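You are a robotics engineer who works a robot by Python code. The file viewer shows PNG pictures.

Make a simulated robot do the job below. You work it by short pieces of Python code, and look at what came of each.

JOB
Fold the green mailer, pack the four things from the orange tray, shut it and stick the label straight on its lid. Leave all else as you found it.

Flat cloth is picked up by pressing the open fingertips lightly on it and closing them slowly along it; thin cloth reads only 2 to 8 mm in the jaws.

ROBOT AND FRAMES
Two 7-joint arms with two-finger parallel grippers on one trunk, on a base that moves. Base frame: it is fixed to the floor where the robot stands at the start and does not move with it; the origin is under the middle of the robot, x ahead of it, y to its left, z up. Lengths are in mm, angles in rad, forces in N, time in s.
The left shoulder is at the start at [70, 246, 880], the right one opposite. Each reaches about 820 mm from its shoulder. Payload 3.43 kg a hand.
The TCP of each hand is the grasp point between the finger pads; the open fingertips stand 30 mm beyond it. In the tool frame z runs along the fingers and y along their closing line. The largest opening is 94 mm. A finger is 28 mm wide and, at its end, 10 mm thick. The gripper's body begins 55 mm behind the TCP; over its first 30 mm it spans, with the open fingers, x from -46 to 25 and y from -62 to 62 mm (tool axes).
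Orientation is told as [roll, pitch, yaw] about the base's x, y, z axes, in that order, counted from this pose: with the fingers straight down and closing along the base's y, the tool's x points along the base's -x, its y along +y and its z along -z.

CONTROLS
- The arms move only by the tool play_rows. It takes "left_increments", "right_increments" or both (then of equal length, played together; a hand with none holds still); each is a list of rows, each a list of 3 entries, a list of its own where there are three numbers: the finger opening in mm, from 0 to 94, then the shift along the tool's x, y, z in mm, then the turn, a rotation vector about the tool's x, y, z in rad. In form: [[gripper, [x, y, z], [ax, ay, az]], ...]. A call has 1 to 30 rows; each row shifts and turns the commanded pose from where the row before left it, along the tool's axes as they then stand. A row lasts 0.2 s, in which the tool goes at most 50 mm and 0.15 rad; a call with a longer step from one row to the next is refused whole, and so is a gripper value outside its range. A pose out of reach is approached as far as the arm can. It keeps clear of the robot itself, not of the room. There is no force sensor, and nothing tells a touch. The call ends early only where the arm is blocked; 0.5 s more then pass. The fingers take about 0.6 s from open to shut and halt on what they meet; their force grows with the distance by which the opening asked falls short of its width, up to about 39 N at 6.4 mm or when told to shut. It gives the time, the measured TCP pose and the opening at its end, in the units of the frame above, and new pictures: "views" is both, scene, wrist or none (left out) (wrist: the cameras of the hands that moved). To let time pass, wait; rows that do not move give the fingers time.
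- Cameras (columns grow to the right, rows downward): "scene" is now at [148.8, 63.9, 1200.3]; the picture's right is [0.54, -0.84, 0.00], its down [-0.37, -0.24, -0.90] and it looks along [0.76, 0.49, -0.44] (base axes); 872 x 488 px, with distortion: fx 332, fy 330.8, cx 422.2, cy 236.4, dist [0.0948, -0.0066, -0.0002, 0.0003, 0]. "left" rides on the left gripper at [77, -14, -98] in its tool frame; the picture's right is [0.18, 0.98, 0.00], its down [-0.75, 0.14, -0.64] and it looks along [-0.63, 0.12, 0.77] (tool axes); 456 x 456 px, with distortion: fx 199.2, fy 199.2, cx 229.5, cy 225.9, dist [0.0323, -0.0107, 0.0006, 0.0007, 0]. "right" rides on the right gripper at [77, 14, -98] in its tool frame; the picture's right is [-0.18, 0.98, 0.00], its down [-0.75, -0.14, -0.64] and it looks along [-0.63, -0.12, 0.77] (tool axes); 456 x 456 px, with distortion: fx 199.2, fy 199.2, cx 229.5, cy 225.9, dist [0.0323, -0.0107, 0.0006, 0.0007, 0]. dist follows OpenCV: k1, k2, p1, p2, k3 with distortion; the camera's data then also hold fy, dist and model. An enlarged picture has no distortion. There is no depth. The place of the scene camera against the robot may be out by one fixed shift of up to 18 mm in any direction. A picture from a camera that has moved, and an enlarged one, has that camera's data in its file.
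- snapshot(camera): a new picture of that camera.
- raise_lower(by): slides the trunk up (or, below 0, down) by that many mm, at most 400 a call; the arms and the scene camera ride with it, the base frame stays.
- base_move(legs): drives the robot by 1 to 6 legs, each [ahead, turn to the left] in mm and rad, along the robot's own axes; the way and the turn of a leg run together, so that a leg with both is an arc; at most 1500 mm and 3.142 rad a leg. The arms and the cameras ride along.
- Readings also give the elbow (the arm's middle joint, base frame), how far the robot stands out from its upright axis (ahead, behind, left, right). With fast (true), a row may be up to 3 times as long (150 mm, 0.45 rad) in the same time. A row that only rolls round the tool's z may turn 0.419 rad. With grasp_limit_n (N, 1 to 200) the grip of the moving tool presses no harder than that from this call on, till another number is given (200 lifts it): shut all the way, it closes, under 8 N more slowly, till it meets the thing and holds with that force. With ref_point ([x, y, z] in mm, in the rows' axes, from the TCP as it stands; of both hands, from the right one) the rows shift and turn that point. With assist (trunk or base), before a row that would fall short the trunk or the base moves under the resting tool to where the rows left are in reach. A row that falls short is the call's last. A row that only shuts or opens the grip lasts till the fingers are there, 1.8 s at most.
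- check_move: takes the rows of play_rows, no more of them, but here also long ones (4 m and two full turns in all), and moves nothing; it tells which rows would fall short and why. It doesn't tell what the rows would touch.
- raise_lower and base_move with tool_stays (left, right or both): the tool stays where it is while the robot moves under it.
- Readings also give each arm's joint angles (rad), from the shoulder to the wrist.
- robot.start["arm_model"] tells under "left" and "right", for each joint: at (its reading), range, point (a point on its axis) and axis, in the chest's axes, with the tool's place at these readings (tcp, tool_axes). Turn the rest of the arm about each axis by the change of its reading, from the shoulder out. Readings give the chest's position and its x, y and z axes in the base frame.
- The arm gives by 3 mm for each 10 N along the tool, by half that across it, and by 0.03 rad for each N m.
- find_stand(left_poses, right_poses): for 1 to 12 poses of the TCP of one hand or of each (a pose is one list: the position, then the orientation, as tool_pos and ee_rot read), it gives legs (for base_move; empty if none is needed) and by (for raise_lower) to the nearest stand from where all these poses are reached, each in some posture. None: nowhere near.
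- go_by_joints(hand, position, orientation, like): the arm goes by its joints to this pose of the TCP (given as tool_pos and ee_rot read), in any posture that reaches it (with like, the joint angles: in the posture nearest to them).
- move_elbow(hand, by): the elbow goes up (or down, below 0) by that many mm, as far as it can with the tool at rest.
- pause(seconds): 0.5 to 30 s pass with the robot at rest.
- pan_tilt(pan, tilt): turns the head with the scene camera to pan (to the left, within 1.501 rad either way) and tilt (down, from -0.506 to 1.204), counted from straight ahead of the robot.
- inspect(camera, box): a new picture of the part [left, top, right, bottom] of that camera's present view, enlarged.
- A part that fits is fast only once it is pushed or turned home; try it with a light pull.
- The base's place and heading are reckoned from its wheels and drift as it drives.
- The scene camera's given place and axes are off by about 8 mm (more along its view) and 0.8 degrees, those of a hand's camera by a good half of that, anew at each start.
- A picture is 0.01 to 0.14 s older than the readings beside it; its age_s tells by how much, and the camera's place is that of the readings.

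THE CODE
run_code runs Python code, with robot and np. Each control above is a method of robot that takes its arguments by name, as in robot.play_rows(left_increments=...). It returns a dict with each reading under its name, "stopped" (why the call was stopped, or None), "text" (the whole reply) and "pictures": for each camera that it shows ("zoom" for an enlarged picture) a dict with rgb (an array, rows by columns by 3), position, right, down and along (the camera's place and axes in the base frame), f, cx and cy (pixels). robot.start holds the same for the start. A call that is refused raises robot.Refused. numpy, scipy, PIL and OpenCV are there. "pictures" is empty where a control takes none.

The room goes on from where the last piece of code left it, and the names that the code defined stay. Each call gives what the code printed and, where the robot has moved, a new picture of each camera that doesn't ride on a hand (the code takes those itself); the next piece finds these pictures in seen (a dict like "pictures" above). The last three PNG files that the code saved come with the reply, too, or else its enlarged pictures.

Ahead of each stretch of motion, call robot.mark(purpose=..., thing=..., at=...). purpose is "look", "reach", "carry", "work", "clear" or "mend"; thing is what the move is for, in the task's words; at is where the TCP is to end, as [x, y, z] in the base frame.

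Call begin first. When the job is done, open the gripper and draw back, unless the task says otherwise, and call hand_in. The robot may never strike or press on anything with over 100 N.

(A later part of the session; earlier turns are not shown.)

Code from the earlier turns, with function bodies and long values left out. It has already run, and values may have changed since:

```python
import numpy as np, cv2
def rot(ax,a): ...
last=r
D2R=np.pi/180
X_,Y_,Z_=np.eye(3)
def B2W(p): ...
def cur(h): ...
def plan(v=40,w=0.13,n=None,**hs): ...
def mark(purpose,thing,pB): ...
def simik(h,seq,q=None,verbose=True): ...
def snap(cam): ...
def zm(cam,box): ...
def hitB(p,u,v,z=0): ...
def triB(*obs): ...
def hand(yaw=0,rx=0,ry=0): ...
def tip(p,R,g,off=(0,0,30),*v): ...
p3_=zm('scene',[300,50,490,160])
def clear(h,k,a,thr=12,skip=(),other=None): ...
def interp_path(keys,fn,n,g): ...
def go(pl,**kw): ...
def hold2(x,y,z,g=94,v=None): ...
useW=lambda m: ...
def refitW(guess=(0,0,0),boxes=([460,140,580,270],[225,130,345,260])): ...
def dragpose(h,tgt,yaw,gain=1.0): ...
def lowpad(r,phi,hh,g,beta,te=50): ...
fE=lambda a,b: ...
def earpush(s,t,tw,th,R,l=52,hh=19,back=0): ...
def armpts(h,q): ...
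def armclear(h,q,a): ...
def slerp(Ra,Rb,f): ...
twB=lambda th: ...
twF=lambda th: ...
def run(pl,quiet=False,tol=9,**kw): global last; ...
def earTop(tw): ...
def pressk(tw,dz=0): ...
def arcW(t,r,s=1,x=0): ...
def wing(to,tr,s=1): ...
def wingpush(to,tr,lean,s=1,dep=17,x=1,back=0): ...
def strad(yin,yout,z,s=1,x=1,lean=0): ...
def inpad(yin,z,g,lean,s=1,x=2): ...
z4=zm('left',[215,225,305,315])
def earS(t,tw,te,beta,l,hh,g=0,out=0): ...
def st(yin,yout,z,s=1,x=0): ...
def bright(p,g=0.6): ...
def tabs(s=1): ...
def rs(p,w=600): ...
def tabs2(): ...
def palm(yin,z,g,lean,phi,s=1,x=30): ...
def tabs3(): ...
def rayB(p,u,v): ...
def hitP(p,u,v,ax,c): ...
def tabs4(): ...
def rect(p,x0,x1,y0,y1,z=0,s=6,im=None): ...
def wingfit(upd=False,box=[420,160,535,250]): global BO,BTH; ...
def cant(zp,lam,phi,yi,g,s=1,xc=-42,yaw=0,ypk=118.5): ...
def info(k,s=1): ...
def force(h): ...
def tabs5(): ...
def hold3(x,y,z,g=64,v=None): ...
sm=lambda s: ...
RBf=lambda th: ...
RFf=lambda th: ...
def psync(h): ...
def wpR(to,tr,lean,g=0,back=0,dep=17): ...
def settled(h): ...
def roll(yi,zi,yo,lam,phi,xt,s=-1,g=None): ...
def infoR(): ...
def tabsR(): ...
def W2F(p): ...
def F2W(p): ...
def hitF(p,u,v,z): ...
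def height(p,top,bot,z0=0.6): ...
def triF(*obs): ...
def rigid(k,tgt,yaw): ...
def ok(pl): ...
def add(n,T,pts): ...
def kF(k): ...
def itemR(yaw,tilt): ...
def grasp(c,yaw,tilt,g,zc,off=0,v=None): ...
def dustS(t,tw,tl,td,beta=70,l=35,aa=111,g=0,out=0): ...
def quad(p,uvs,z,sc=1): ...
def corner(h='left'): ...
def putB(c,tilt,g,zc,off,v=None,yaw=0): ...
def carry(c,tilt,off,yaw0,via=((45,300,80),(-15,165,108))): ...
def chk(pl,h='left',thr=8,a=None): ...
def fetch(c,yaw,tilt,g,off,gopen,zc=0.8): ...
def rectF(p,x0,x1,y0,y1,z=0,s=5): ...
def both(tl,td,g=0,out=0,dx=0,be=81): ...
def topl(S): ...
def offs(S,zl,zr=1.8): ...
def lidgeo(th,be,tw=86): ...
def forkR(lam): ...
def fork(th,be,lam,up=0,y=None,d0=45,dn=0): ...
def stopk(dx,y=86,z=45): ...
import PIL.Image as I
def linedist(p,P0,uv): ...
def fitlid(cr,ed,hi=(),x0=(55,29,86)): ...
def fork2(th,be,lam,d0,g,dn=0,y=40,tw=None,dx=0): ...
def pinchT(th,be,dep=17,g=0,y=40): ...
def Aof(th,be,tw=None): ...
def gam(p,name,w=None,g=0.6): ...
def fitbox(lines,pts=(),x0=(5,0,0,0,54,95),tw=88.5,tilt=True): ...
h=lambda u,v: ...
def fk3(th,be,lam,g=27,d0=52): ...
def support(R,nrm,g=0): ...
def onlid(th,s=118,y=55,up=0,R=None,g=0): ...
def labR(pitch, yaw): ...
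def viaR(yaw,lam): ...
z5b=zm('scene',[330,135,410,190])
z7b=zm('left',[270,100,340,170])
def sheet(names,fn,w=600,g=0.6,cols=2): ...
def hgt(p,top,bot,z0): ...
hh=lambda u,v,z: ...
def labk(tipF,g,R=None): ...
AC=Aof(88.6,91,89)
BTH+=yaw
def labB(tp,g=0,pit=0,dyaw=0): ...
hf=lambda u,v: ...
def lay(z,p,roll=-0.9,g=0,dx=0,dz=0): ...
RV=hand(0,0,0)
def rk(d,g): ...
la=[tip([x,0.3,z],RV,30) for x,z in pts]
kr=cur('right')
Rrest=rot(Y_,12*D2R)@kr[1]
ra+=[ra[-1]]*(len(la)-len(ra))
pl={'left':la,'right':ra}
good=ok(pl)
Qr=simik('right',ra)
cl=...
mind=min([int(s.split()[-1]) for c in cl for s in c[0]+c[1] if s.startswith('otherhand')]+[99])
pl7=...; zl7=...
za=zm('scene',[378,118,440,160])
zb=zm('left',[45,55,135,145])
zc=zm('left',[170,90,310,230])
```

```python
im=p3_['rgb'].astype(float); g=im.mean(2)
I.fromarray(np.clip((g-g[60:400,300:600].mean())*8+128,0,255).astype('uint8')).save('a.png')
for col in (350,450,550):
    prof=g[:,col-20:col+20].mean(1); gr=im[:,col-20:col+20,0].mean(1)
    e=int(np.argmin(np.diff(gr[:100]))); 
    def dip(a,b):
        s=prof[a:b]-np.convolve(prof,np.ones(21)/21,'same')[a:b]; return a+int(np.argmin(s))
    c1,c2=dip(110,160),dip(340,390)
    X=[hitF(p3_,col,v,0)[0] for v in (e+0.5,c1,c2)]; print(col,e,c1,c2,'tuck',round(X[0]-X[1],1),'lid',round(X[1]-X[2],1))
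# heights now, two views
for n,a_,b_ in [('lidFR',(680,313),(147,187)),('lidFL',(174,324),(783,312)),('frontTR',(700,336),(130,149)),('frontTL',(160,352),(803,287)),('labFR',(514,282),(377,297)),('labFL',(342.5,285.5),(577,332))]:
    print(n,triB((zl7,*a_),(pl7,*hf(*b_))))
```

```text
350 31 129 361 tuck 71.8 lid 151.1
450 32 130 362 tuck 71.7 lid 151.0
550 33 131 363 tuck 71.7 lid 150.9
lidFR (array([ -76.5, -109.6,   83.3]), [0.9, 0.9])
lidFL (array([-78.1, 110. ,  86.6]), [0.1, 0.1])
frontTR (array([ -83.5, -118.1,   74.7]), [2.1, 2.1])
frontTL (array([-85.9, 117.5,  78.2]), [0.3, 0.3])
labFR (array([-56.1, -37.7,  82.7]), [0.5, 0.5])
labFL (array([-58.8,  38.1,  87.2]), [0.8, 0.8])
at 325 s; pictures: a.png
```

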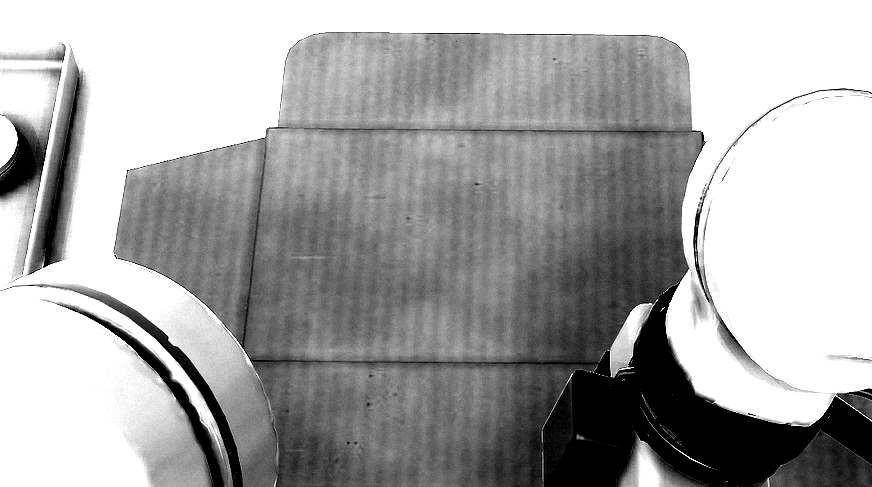

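```python
im=I.fromarray(np.clip((z5b['rgb'][130:250,120:280]/255.)**0.6*255,0,255).astype('uint8')).resize((960,720),I.BICUBIC); im.save('a.png')
sheet(['z4','wf'],'b.png',w=600)
```

```text
at 325 s; pictures: a.png, b.png
```

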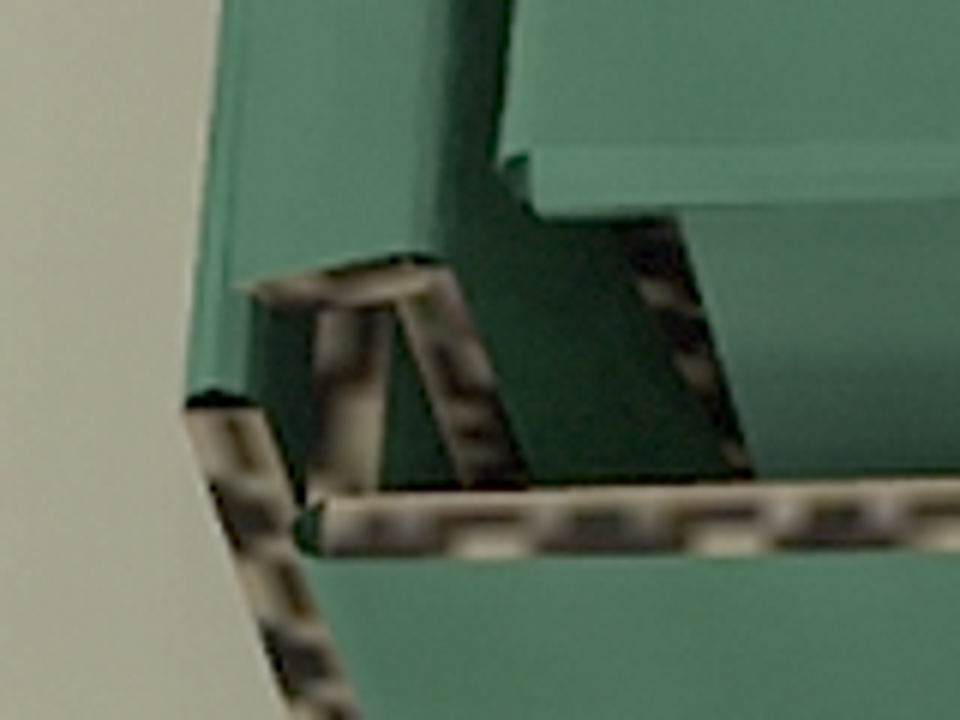

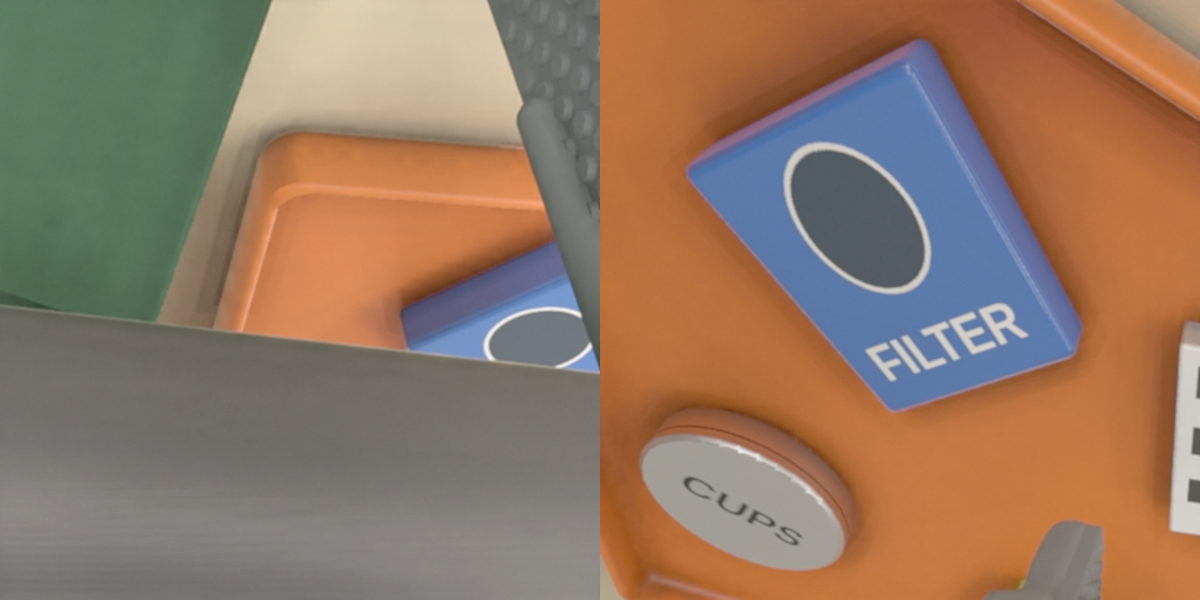

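```python
c5=lambda u,v:(120+u/6-0.5,130+v/6-0.5)
R_={}
for n,a_,b_ in [('lid top corner',(528,152),(325,578)),('roll inner top',(425,253),(488,478)),('side bead end',(215,392),(655,312)),('front wall top in',(325,495),(535,236)),('front wall top out',(322,556),(524,169))]:
    R_[n],e=triB((z5b,*c5(*a_)),(z7b,*hf(*b_))); print(n,R_[n].round(1),e)
k=456/600
print('filter h',hgt(z4,(406*k,346*k),(402*k,311*k),0))
```

```text
lid top corner [-72.2 110.9  81.5] [0.5, 0.5]
roll inner top [-70.9 115.8  74.4] [0.2, 0.2]
side bead end [-75.2 122.8  72.9] [0.2, 0.2]
front wall top in [-79.3 119.   72.6] [0.2, 0.2]
front wall top out [-81.8 118.9  72.5] [0.1, 0.1]
filter h (np.float64(10.0), np.float64(0.7))
at 325 s; pictures: none, as the robot has not moved
```

```python
RS2=hand(0,0,-20); print(RS2[:,2].round(2))
wl=[tip([40,-1,108],slerp(RV,RS2,0.55),36),tip([112,-4,99],RS2,40),tip([128,-5,74],RS2,40),tip([129,-5,56],RS2,40)]
a=plan(left=wl,v=38)['left']; stroke=[tip([34,-5,59],RS2,40)]*2
print(len(a),ok({'left':a+stroke})); Q=simik('left',a+stroke)
AC2=Aof(87.5,92,90)
for k in a: print((k[0]+30*k[1][:,2]).round(0),clear('left',k,AC2,thr=22,other=cur('right')))
print('end',[x for x in clear('left',stroke[0],AC2,thr=40,other=cur('right')) if 'other' in x or not x.startswith('f')])
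for x in (106,103,100): print(x,clear('left',tip([x,-5,57],RS2,40),AC2,thr=30))
```

```text
[ 0.34  0.   -0.94]
5 True
left maxerr 0.000 maxstep 0.60 q [ 2.06  0.08  0.78  1.45 -1.   -0.99  1.48] elbowB [-224.  225.  429.]
[  6.  -0. 107.] ['otherhand 43']
[ 46.  -1. 108.] ['otherhand 54']
[ 88.  -3. 105.] []
[120.  -4.  93.] []
[129.  -5.  56.] []
end ['otherhand 49']
106 ['f+/B 8', 'f+/lid 8', 'f-/B 8', 'f-/lid 8']
103 ['f+/B 5', 'f+/lid 5', 'f-/B 5', 'f-/lid 5']
100 ['f+/B 3', 'f+/lid 2', 'f-/B 3', 'f-/lid 2']
at 325 s; pictures: scene
```

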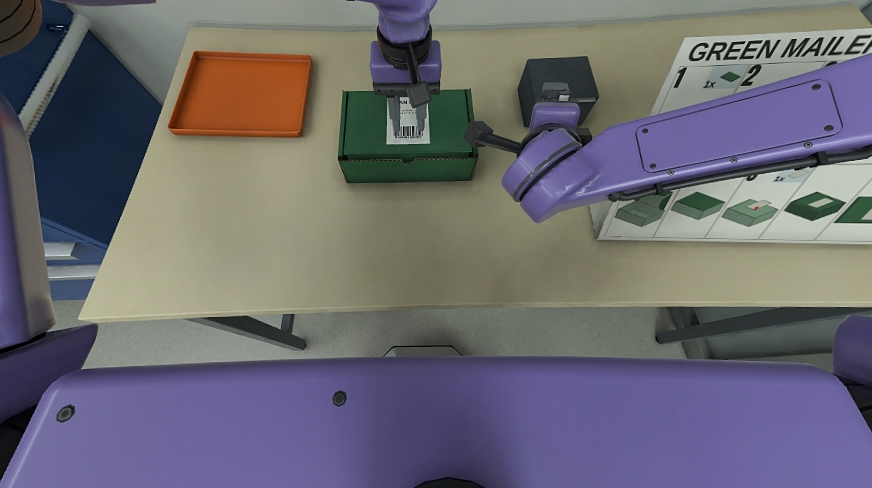

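```python
mark('mend','settle the contents so the lid can go fully down',stroke[0][0])
go({'left':a},quiet=True)
t_0=last['t']; r=run({'left':stroke},fast=True,tol=12); print(r,last['t']-t_0)
z1=zm('scene',[310,75,510,235]); gam(z1,'a.png',g=0.7)
pl8=snap('left'); gam(pl8,'c.png',912,g=0.8)
```

```text
t 327.6
left B [22.7  0.2 90.3] dev [-1.   5.2  3.1] rdev [0.001, -0.01, -0.001] gap 39.6 q [2.084, 0.086, 0.771, 1.478, -1.019, -0.965, 1.489]
right B [-104.6 -202.8  169.9] dev [-4.6  2.2 -0.1] rdev [0.0, -0.007, -0.008] gap 79.9 q [2.011, 0.773, 0.997, 2.44, -1.854, -2.011, -2.143]
True 1.1000000000000227
at 328 s; pictures: scene, a.png, c.png
```

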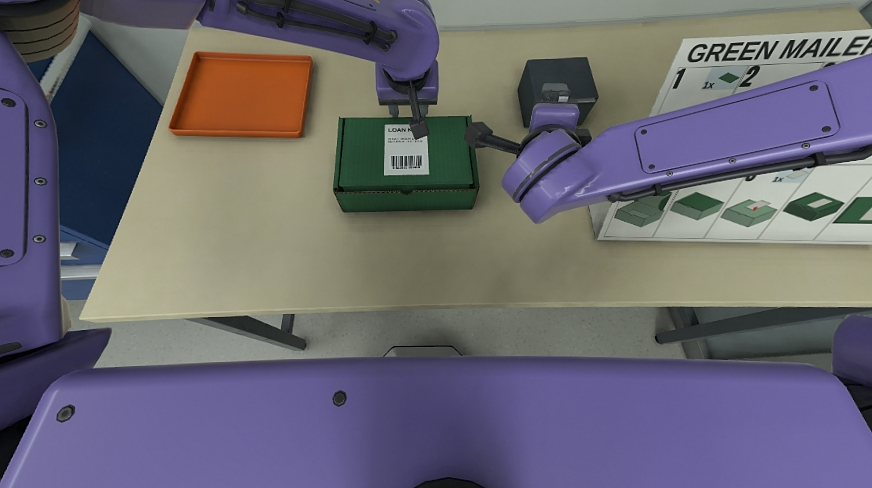

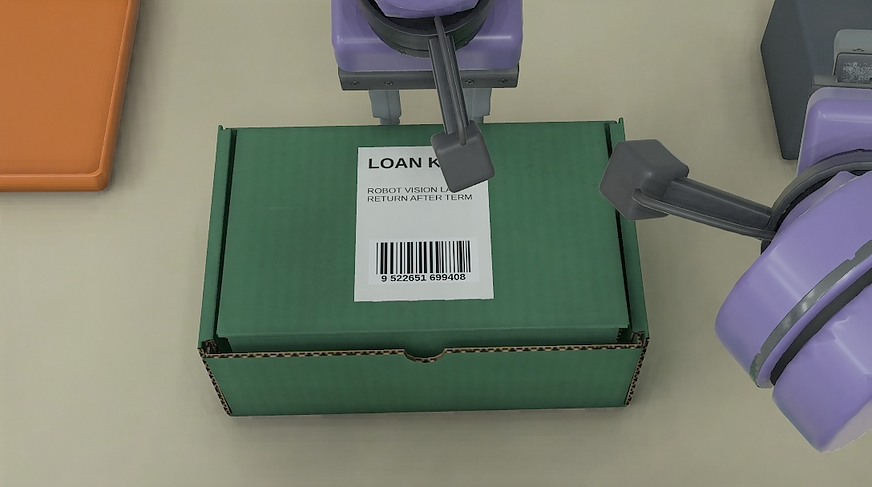

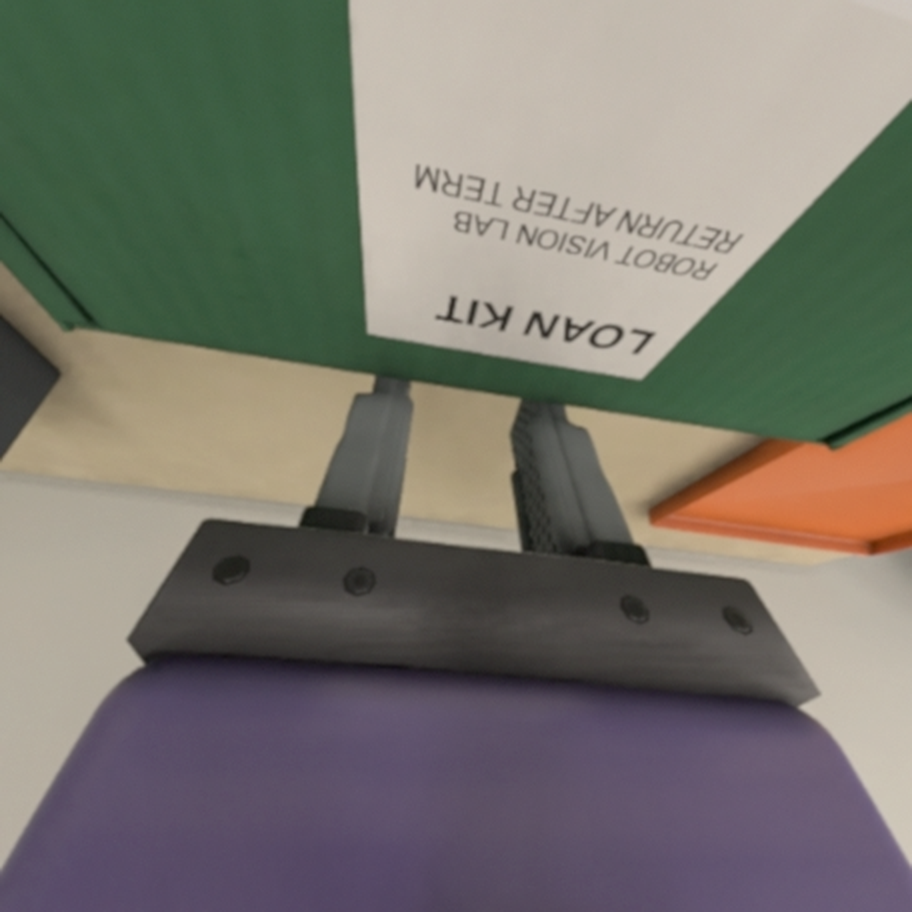

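```python
cs=np.array([hitB(z1,*uv,z) for uv,z in [((199,349),76.5),((648,339),76.5),((622,119),76.5),((220,126),76.5)]]); print(cs.round(1))
ctr=cs.mean(0); yaw=np.mean([np.arctan2(*(cs[3]-cs[0])[1::-1]),np.arctan2(*(cs[2]-cs[1])[1::-1]),np.arctan2(*(cs[0]-cs[1])[1::-1])-np.pi/2,np.arctan2(*(cs[3]-cs[2])[1::-1])-np.pi/2]); print(ctr.round(1),np.degrees(yaw))
BO=B2W([ctr[0],ctr[1],0]); BTH+=yaw
k=cur('left'); t0=k[0]+30*k[1][:,2]; print(t0.round(1))
RV2=hand(-30,0,0)
wl=[tip(t0+[4,0,34],k[1],40),tip([60,0,108],slerp(k[1],RV2,0.35),40),tip([-10,2,106],slerp(k[1],RV2,0.85),40),tip([-34,3,92],RV2,40)]
a=plan(left=wl,v=36)['left']+[tip([-35,3,z],RV2,40) for z in (83,78,74,72,72)]
good=ok({'left':a}); cl=[clear('left',k_,AC2,thr=12,other=cur('right')) for k_ in a]
for k_,c in zip(a,cl): print((k_[0]+30*k_[1][:,2]).round(0),c)
mind=min([int(s.split()[-1]) for c in cl for s in c if s.startswith('otherhand')]+[99]); print(good,mind)
if good and mind>=25:
    mark('mend','press the mailer lid fully shut',a[-1][0])
    go({'left':a},tol=16); print(force('left'))
    z1b=zm('scene',[310,75,510,235]); gam(z1b,'a.png',g=0.7); z5c=zm('scene',[322,165,402,220]); gam(z5c,'b.png'); pl9=snap('left'); gam(pl9,'c.png',912,g=0.7)
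```

```text
[[-143.5  126.3   76.5]
 [-144.2 -117.5   76.5]
 [  13.7 -118.1   76.5]
 [  14.7  125.8   76.5]]
[-64.8   4.1  76.5] -0.20283681712662133
[98.8 -8.8 59. ]
[103.  -9.  93.] []
[ 82.  -4. 105.] []
[ 53.   0. 108.] []
[ 26.   1. 107.] []
[ -3.   2. 106.] []
[-34.   3.  92.] ['otherhand 28']
[-35.   3.  83.] ['f+/lid 4', 'f-/lid 3', 'f-/T 11', 'otherhand 29']
[-35.   3.  78.] ['f+/lid 0', 'f-/lid 0', 'f-/T 11', 'otherhand 30']
[-35.   3.  74.] ['f+/lid 0', 'f-/lid 0', 'f-/T 11', 'otherhand 31']
[-35.   3.  72.] ['f+/lid 1', 'f-/lid 1', 'f-/T 11', 'otherhand 32']
[-35.   3.  72.] ['f+/lid 1', 'f-/lid 1', 'f-/T 11', 'otherhand 32']
True 28
t 330.1
left B [-36.3   3.8 113.2] dev [-1.3  0.8 11.2] rdev [-0.009, -0.008, -0.0] gap 39.5 q [2.112, 0.288, 0.955, 1.751, -0.726, -1.276, 1.026]
right B [ -41.2 -206.1  169.9] dev [-6.7  3.1 -0.1] rdev [-0.001, -0.011, -0.006] gap 79.9 q [2.012, 0.775, 0.998, 2.44, -1.85, -2.011, -2.143]
(array([-9.,  5., 37.]), 38)
at 330 s; pictures: scene, a.png, b.png, c.png
```

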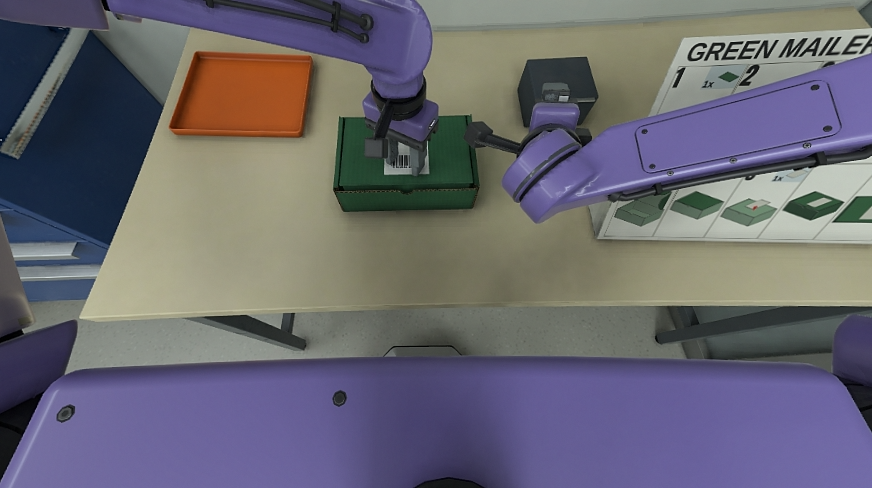

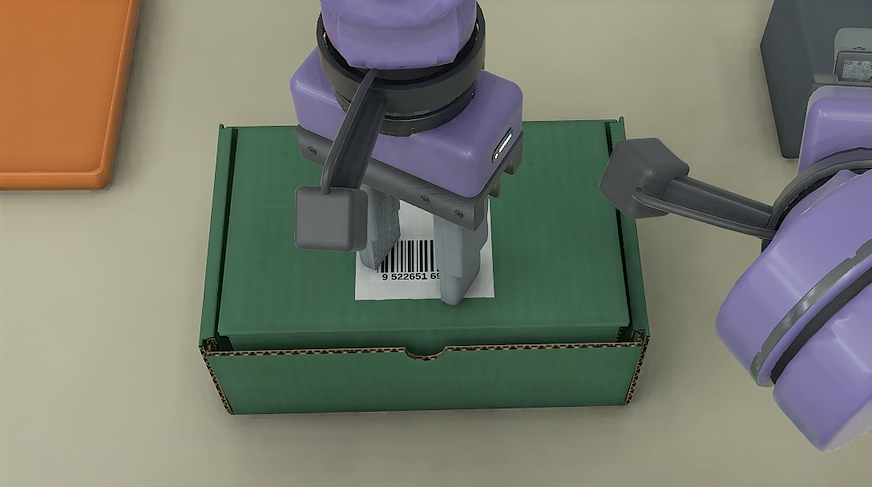

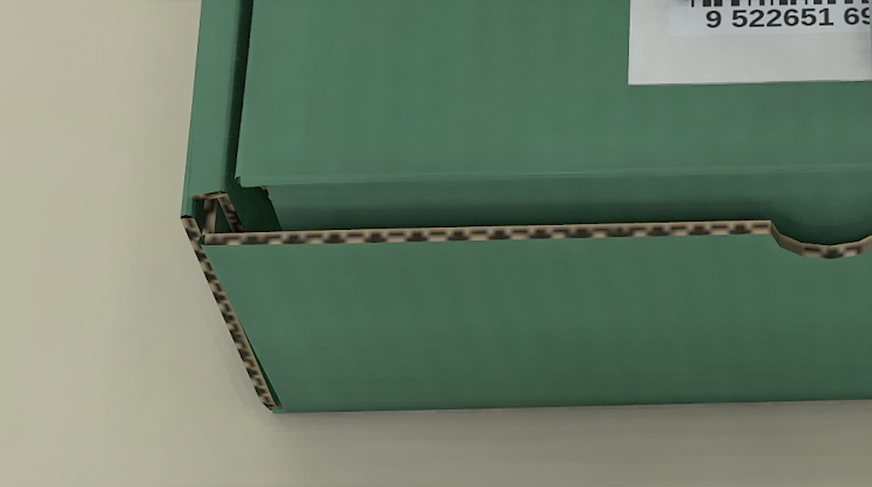

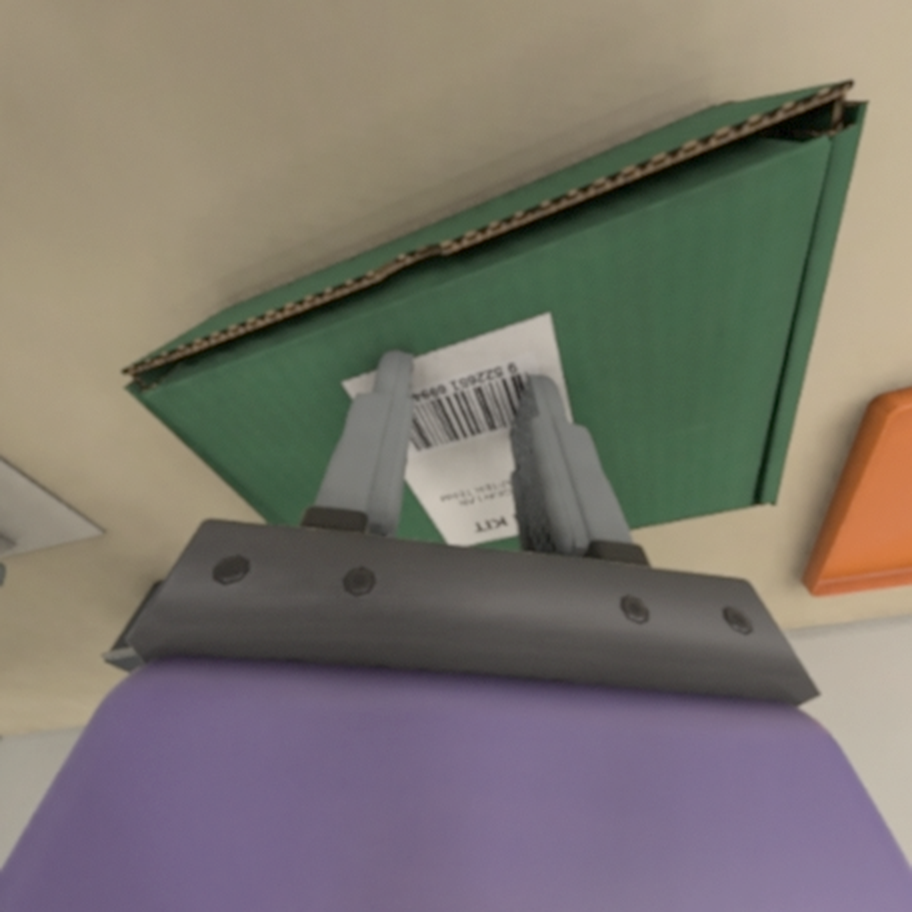

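```python
print('crease',hitB(z5c,300,183,81.7).round(1),hitB(z5c,800,172,81.7).round(1),'wall top',hitB(z5c,300,232,74.8).round(1),hitB(z5c,300,244,74.8).round(1))
print('right roll',hitB(z1b,630,290,77.2).round(1),hitB(z1b,642,290,76).round(1),'lid edge',hitB(z1b,625,290,81).round(1))
RLf=rot(X_,-4*D2R)@rot(Y_,-12*D2R)@hand(-90); print(RLf.round(2))
def lif(P,g=60,R=None):
    R=RLf if R is None else R
    return (np.array(P,float)+R[:,1]*g/2-30*R[:,2],R,g)
RH=labR(48,-6); print(RH.round(2))
def hol(P,g=24):  # P: lowest line of the lower finger's back corner, centre of its width
    return (np.array(P,float)+[0,0,4]+RH[:,1]*(g/2+6)+4*RH[:,2]-30*RH[:,2],RH,g)
k=cur('left'); kr=cur('right')
wl=[(k[0]+[0,0,26],k[1],44),lif([-84,35,104],52,slerp(k[1],RLf,0.55)),lif([-86,62,92]),lif([-84,62,77])]
wr=[hol([10,-140,105],40),hol([16,-130,86])]
pl=plan(left=wl,right=wr,v=30,w=0.14); print(len(pl['left']),ok(pl)); Qr=simik('right',pl['right']); Ql=simik('left',pl['left'])
for a_,b_,q in zip(pl['left'],pl['right'],Qr):
    print(a_[0].round(0),clear('left',a_,AC2,thr=10,other=b_),'|',b_[0].round(0),clear('right',b_,AC2,thr=14,other=a_),armclear('right',q,AC2))
```

```text
crease [-75.6  99.4  81.7] [-75.6   5.2  81.7] wall top [-82.1 100.4  74.8] [-84.7 100.2  74.8]
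right roll [ -48.7 -114.5   77.2] [ -48.1 -121.5   76. ] lid edge [ -51.4 -110.9   81. ]
[[-0.    0.98  0.21]
 [ 1.    0.01 -0.07]
 [-0.07  0.21 -0.98]]
[[ 0.1   0.74  0.67]
 [ 0.99 -0.08 -0.07]
 [-0.    0.67 -0.74]]
9 True
right maxerr 0.001 maxstep 0.12 q [ 1.85  0.64  1.15  2.12 -1.83 -1.53 -2.52] elbowB [-198. -424.  369.]
left maxerr 0.000 maxstep 0.12 q [ 2.07  0.65  1.03  2.12 -1.19 -1.27  0.21] elbowB [-202.  375.  416.]
[-35.   3. 129.] ['otherhand 13'] | [ -23. -196.  169.] ['otherhand 13'] ('board', 159)
[-40.   9. 132.] ['otherhand 5'] | [ -13. -184.  168.] ['otherhand 5'] ('board', 154)
[-50.  22. 135.] ['otherhand 7'] | [  -4. -173.  165.] ['otherhand 7'] ('board', 149)
[-60.  36. 136.] ['otherhand 21'] | [   3. -163.  161.] ['otherhand 21'] ('board', 144)
[-65.  47. 137.] ['otherhand 26'] | [   8. -154.  156.] ['otherhand 26'] ('board', 139)
[-65.  54. 136.] [] | [  11. -146.  151.] ['otherhand 34'] ('board', 135)
[-64.  60. 134.] [] | [  12. -139.  145.] ['otherhand 41'] ('board', 131)
[-63.  64. 130.] [] | [  12. -134.  135.] ['otherhand 41'] ('board', 128)
[-61.  64. 112.] ['f-/F 7', 'f-/lid 10'] | [  12. -130.  121.] ['f-/lid 9', 'f-/dR 9', 'f-/oR 8', 'f-/iR 8', 'otherhand 38'] ('board', 124)
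at 330 s; pictures: scene
```

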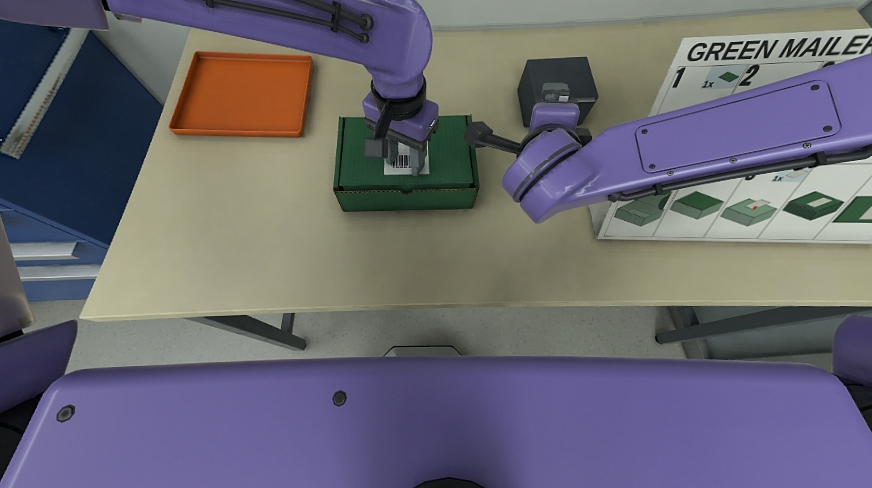

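```python
RLf=rot(Y_,-12*D2R)@hand(-90)
wl=[(k[0]+[0,0,24],k[1],44),lif([-86,40,102],52,slerp(k[1],RLf,0.55)),lif([-88,64,90]),lif([-84,64,76.5])]
wr=[hol([10,-142,105],40),hol([18,-131,86])]
a=plan(left=wl,v=30,w=0.14)['left']; b=[kr]*3+plan(right=wr,n=len(a)-2)['right']; a=a+[a[-1]]
pl={'left':a,'right':b}; good=ok(pl)
cl=[clear('right',b_,AC2,thr=5,other=a_)+clear('left',a_,AC2,thr=1,other=b_) for a_,b_ in zip(a,b)]; print(cl)
mind=min([int(s.split()[-1]) for c in cl for s in c if s.startswith('otherhand')]+[99]); print(good,mind)
if good and mind>=22:
    mark('mend','ease the mailer lid up off the contents',a[-1][0])
    go(pl,tol=12)
    z1c=zm('scene',[320,95,510,225]); gam(z1c,'a.png',g=0.7); zr9=zm('right',[130,90,330,290]); gam(zr9,'b.png',912,g=0.7); zl9=zm('left',[130,90,330,290]); gam(zl9,'c.png',912,g=0.7)
```

```text
[[], [], [], [], [], [], [], [], [], []]
True 99
t 333.2
left B [-63.5  64.  111.2] dev [-2.6 -0.  -0.9] rdev [0.004, -0.009, -0.008] gap 59.5 q [2.089, 0.595, 1.019, 2.119, -1.171, -1.332, 0.262]
right B [  10.8 -127.5  119.1] dev [-3.2  3.  -2.3] rdev [-0.003, -0.008, -0.001] gap 23.8 q [1.855, 0.627, 1.136, 2.126, -1.836, -1.536, -2.489]
at 333 s; pictures: scene, a.png, b.png, c.png
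```

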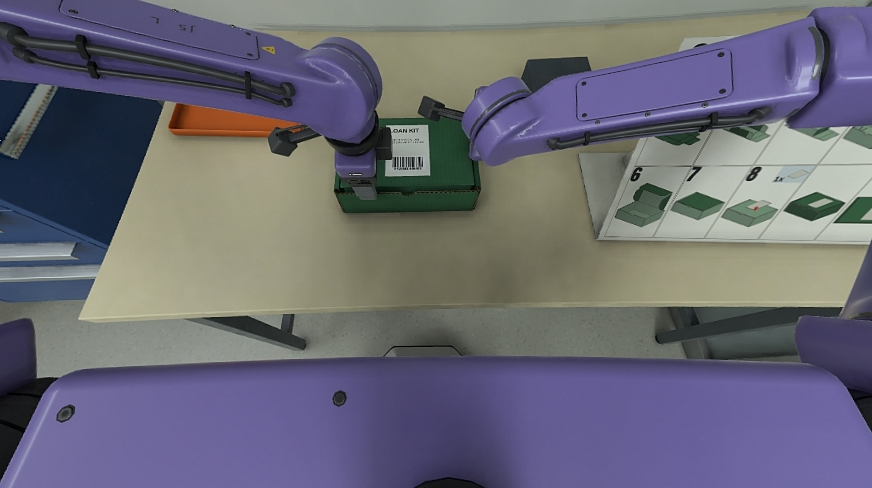

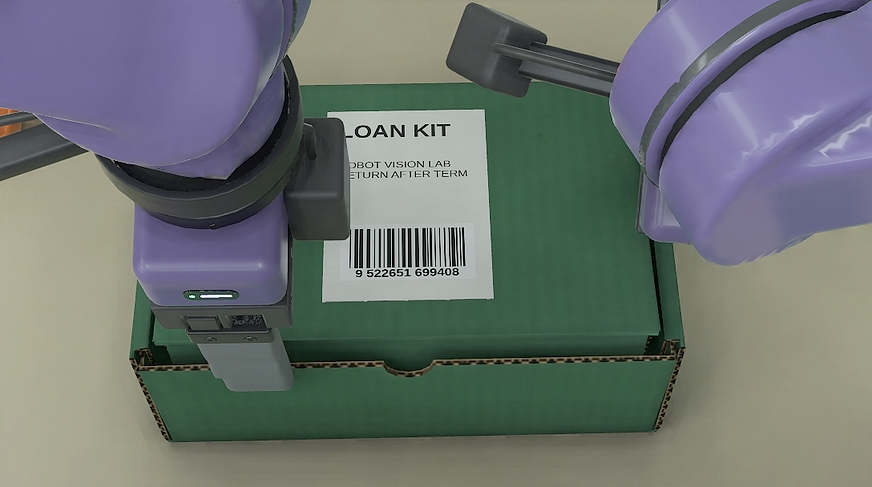

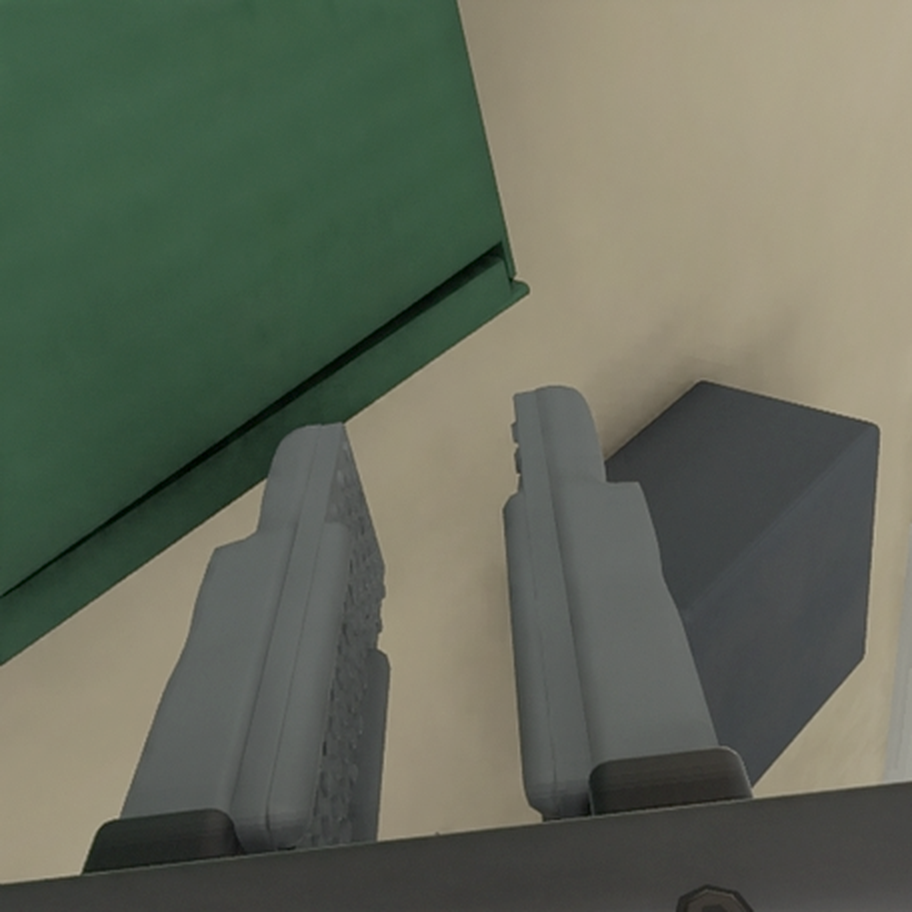

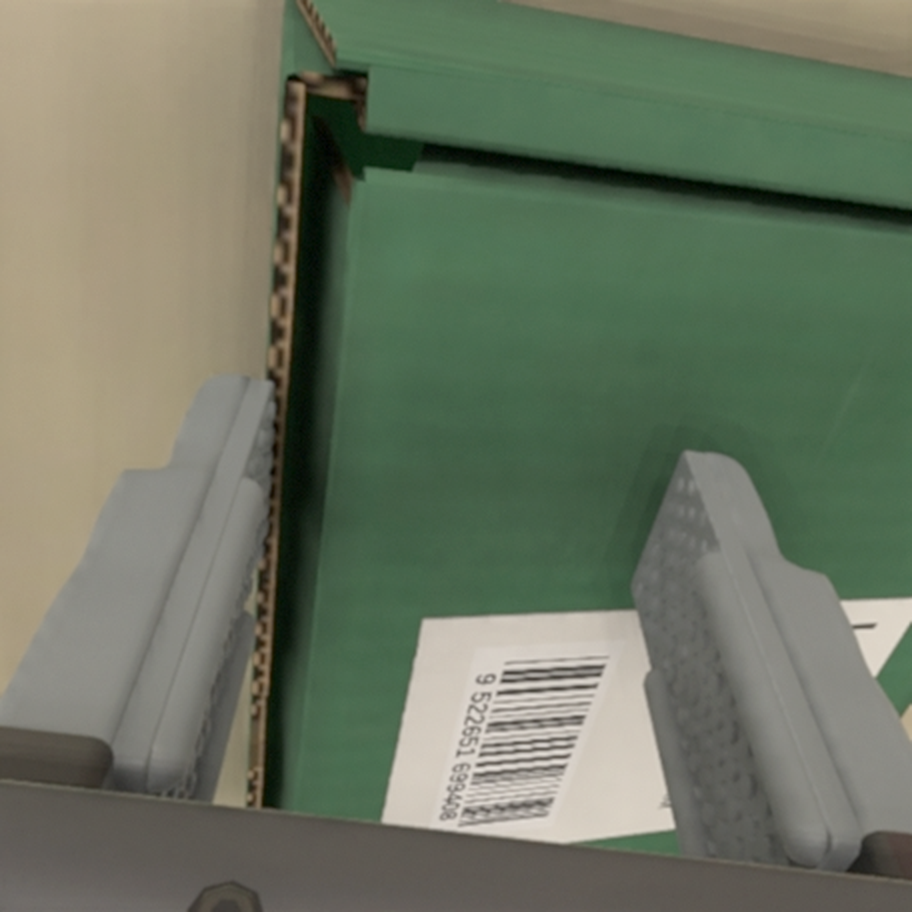

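```python
yin=[hitB(zr9,*hf(*uv),77.2)[1] for uv in [(250,434),(330,378)]]; yout=hitB(zr9,*hf(400,378),76)[1]; ylid=hitB(zr9,*hf(330,361),77.5)[1]; print(np.round(yin,1),round(yout,1),round(ylid,1))
dy=np.clip(np.mean(yin)+114.3,-2.5,2.5); print('dy',dy)
b=[hol([18,-131+dy,z]) for z in (80,76,73.8)]
a=[lif([-83,64,79]),lif([-80,64,79.3]),lif([-77,64,79.3]),lif([-70,64,79.3]),lif([-64,64,79.5]),lif([-64,64,82]),lif([-63.5,64,88]),lif([-63,64,94])]
b+=[b[-1]]*(len(a)-len(b))
mark('mend','ease the mailer lid up off the contents',a[-1][0])
go({'left':a,'right':b},tol=14)
z1d=zm('scene',[320,95,510,225]); gam(z1d,'a.png',g=0.7); zl10=zm('left',[130,90,330,290]); gam(zl10,'c.png',912,g=0.6)
```

```text
[-114.9 -114.7] -122.9 -112.1
dy -0.4983815068289488
t 335.9
left B [-41.2  65.4 128.6] dev [-1.4  1.4 -1. ] rdev [0.004, -0.009, -0.008] gap 59.5 q [2.093, 0.592, 1.042, 2.04, -1.112, -1.36, 0.19]
right B [  11.  -126.9  112.7] dev [-3.   4.2  3.5] rdev [0.001, -0.018, 0.0] gap 22.9 q [1.822, 0.632, 1.141, 2.124, -1.876, -1.539, -2.478]
at 336 s; pictures: scene, a.png, c.png
```

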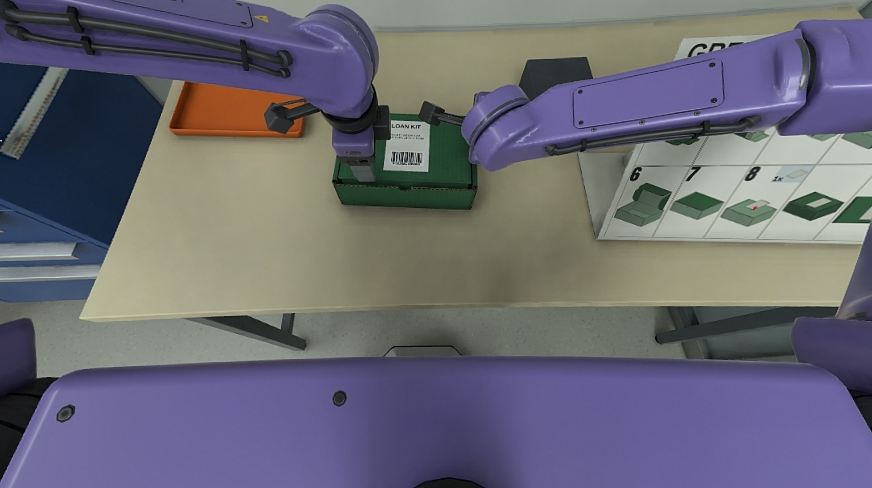

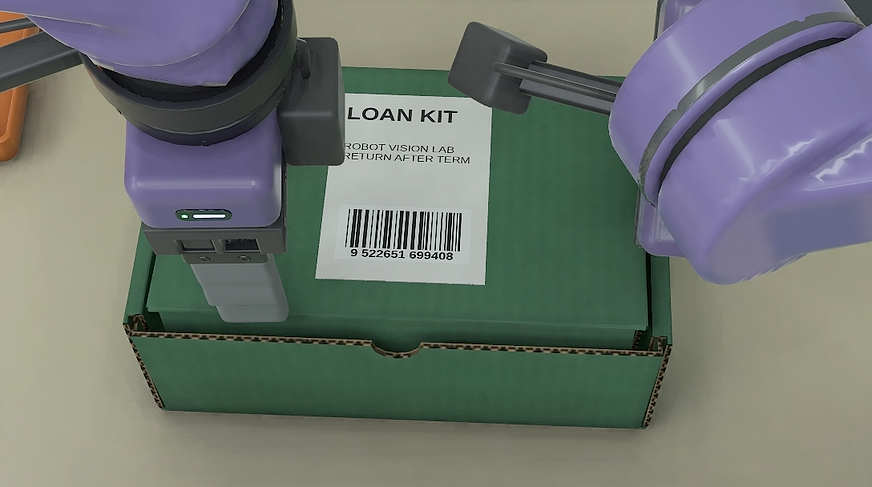

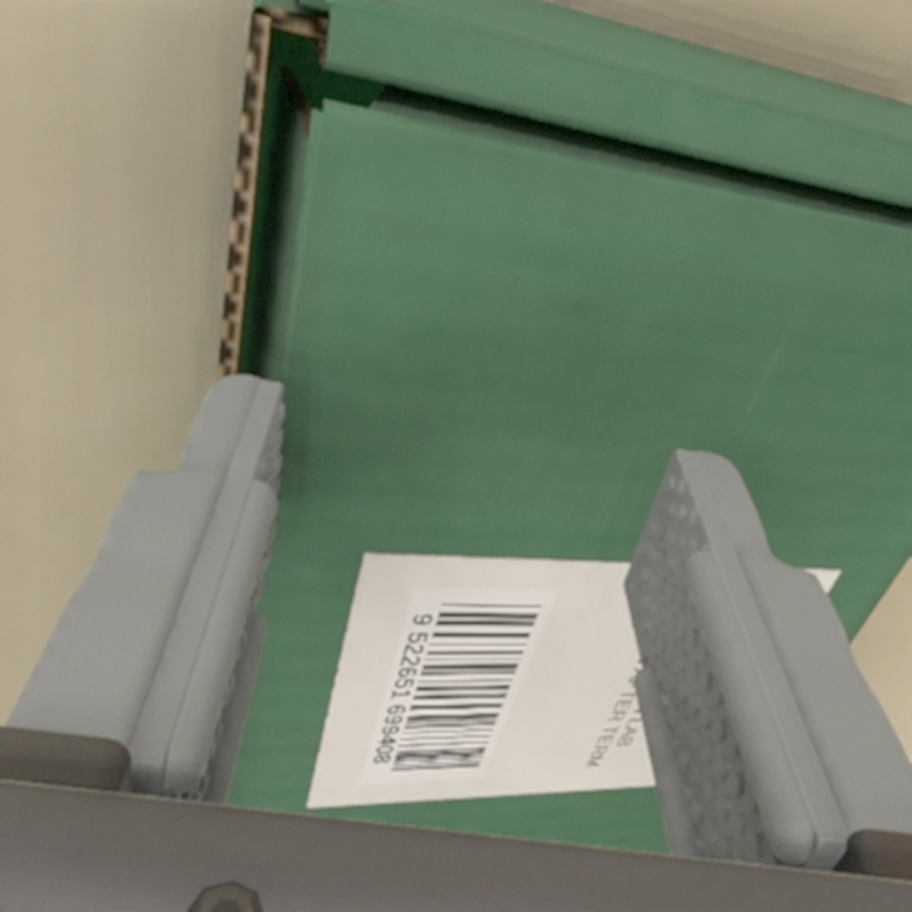

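```python
zs=zm('scene',[326,168,356,196]); gam(zs,'a.png',g=0.55)
zq=zm('left',[165,75,235,145]); gam(zq,'b.png',912,g=0.5)
I.fromarray(np.clip((z1c['rgb'][315:385,115:215]/255.)**0.55*255,0,255).astype('uint8')).resize((900,630),I.BICUBIC).save('c.png')
```

```text
at 336 s; pictures: a.png, b.png, c.png
```

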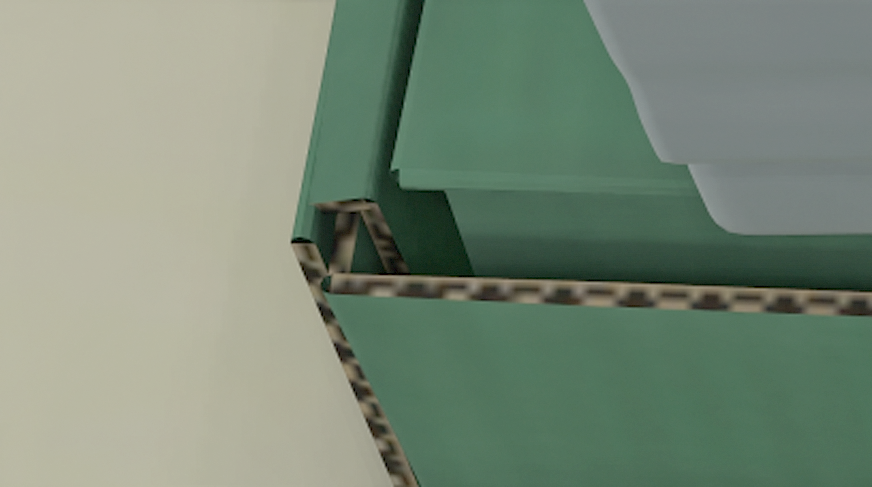

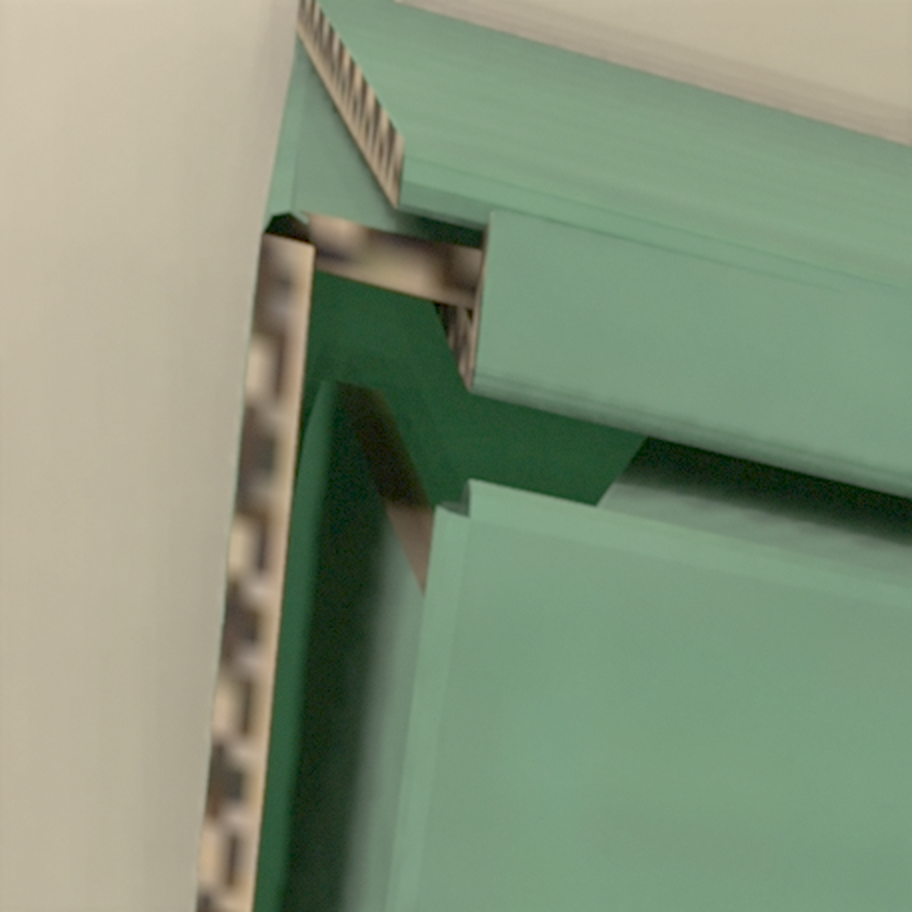

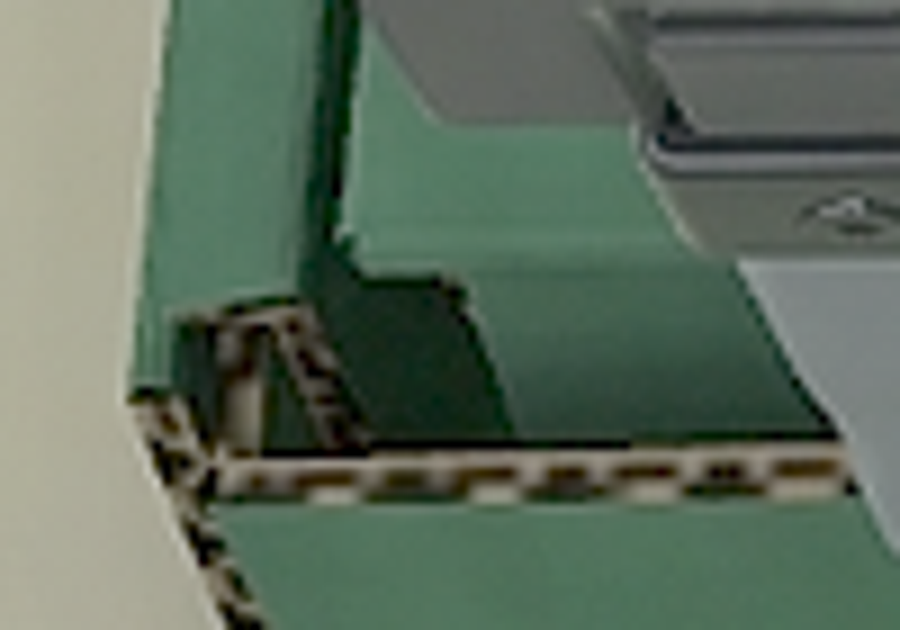

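```python
for n,a_,b_ in [('lid',(398,170),(468,516)),('roll in',(369,199),(475,378)),('wall top in',(332,275),(313,245)),('wall top out',(331,294),(263,234)),('roll out',(312,205),(492,211))]:
    print('now',n,triB((zs,*a_),(zq,*hf(*b_))))
c9=lambda u,v:(115+u/9-0.5,315+v/9-0.5)
for n,a_,b_ in [('lid',(352,234),(364,181)),('roll in',(295,297),(365,127)),('wall top in',(222,456),(305,84)),('wall top out',(220,503),(287,80))]:
    print('before',n,triB((z1c,*c9(*a_)),(zl9,*hf(*b_))))
```

```text
now lid (array([-60.5, 113.5,  84.3]), [0.7, 0.7])
now roll in (array([-59.9, 118. ,  78.1]), [0.8, 0.8])
now wall top in (array([-67.5, 121.9,  75.6]), [0.8, 0.8])
now wall top out (array([-69.8, 121.9,  75.4]), [0.9, 0.9])
now roll out (array([-59.4, 124.5,  76.5]), [0.9, 0.9])
before lid (array([-78.2, 108.2,  86. ]), [0.1, 0.1])
before roll in (array([-77.5, 112.6,  79.3]), [0.3, 0.3])
before wall top in (array([-85.2, 116. ,  77.2]), [0.3, 0.3])
before wall top out (array([-87.4, 116.1,  76.5]), [0.2, 0.2])
at 336 s; pictures: none, as the robot has not moved
```

```python
c1,c2=hitB(z1d,124,326,76.5),hitB(z1d,671,347,76.5); h1,h2=hitB(z1d,350,68,75.7),hitB(z1d,445,70,75.7)
yaw=np.arctan2(*(c1-c2)[1::-1])-np.pi/2; mid=(c1+c2)/2+79*np.array([np.cos(yaw),np.sin(yaw),0]); print(c1.round(1),c2.round(1),np.degrees(yaw),mid.round(1))
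BO=B2W([mid[0],mid[1],0]); BTH+=yaw
cx=np.mean([hitB(z1d,*uv,82.5)[0] for uv in [(330,317),(600,327)]]); print('crease x',cx, 'tri',triB((zs,398,170),(zq,*hf(468,516)))[0])
cx=-75.5
kr=cur('right'); k=cur('left'); print((k[0]+30*k[1][:,2]-30*k[1][:,1]).round(1))
a=[lif([cx-8,60,92]),lif([cx-7,57,81]),lif([cx-3,57,79.3]),lif([cx+4.5,57,79.3]),lif([cx+6.5,57,81.5]),lif([cx+8.5,57,85]),lif([cx+10.5,57,88.5]),lif([cx+12,57,92])]
b=[(kr[0]+[0,0,-d],kr[1],kr[2]) for d in (2,4.5)]; b+=[b[-1]]*(len(a)-2)
print(clear('left',a[-1],AC2,thr=1,other=b[-1]),clear('right',b[-1],AC2,thr=1,other=a[-1]))
mark('mend','ease the mailer lid up off the contents',a[-1][0])
go({'left':a,'right':b},tol=16); print(force('left'),force('right'))
z1e=zm('scene',[320,95,510,225]); gam(z1e,'a.png',g=0.7); zl11=zm('left',[130,70,330,270]); gam(zl11,'c.png',912,g=0.6)
```

```text
[-64.3 124.9  76.5] [ -81.5 -118.5   76.5] -4.051104607605804 [ 5.9 -2.4 76.5]
crease x -73.99387518393198 tri [-74.5 110.8  84.3]
[-73.4  61.3  94. ]
[] []
t 337.9
left B [-44.8  57.3 126.9] dev [-4.5  0.3 -0.7] rdev [0.005, -0.009, -0.004] gap 59.5 q [2.058, 0.576, 1.065, 1.997, -1.112, -1.361, 0.106]
right B [  13.7 -123.6  112.1] dev [-3.4  4.2  7.4] rdev [0.002, -0.026, -0.003] gap 22.2 q [1.819, 0.628, 1.136, 2.122, -1.888, -1.538, -2.471]
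(array([-29.,   2.,  -6.]), 30) (array([-5., 27., 30.]), 41)
at 338 s; pictures: scene, a.png, c.png
```

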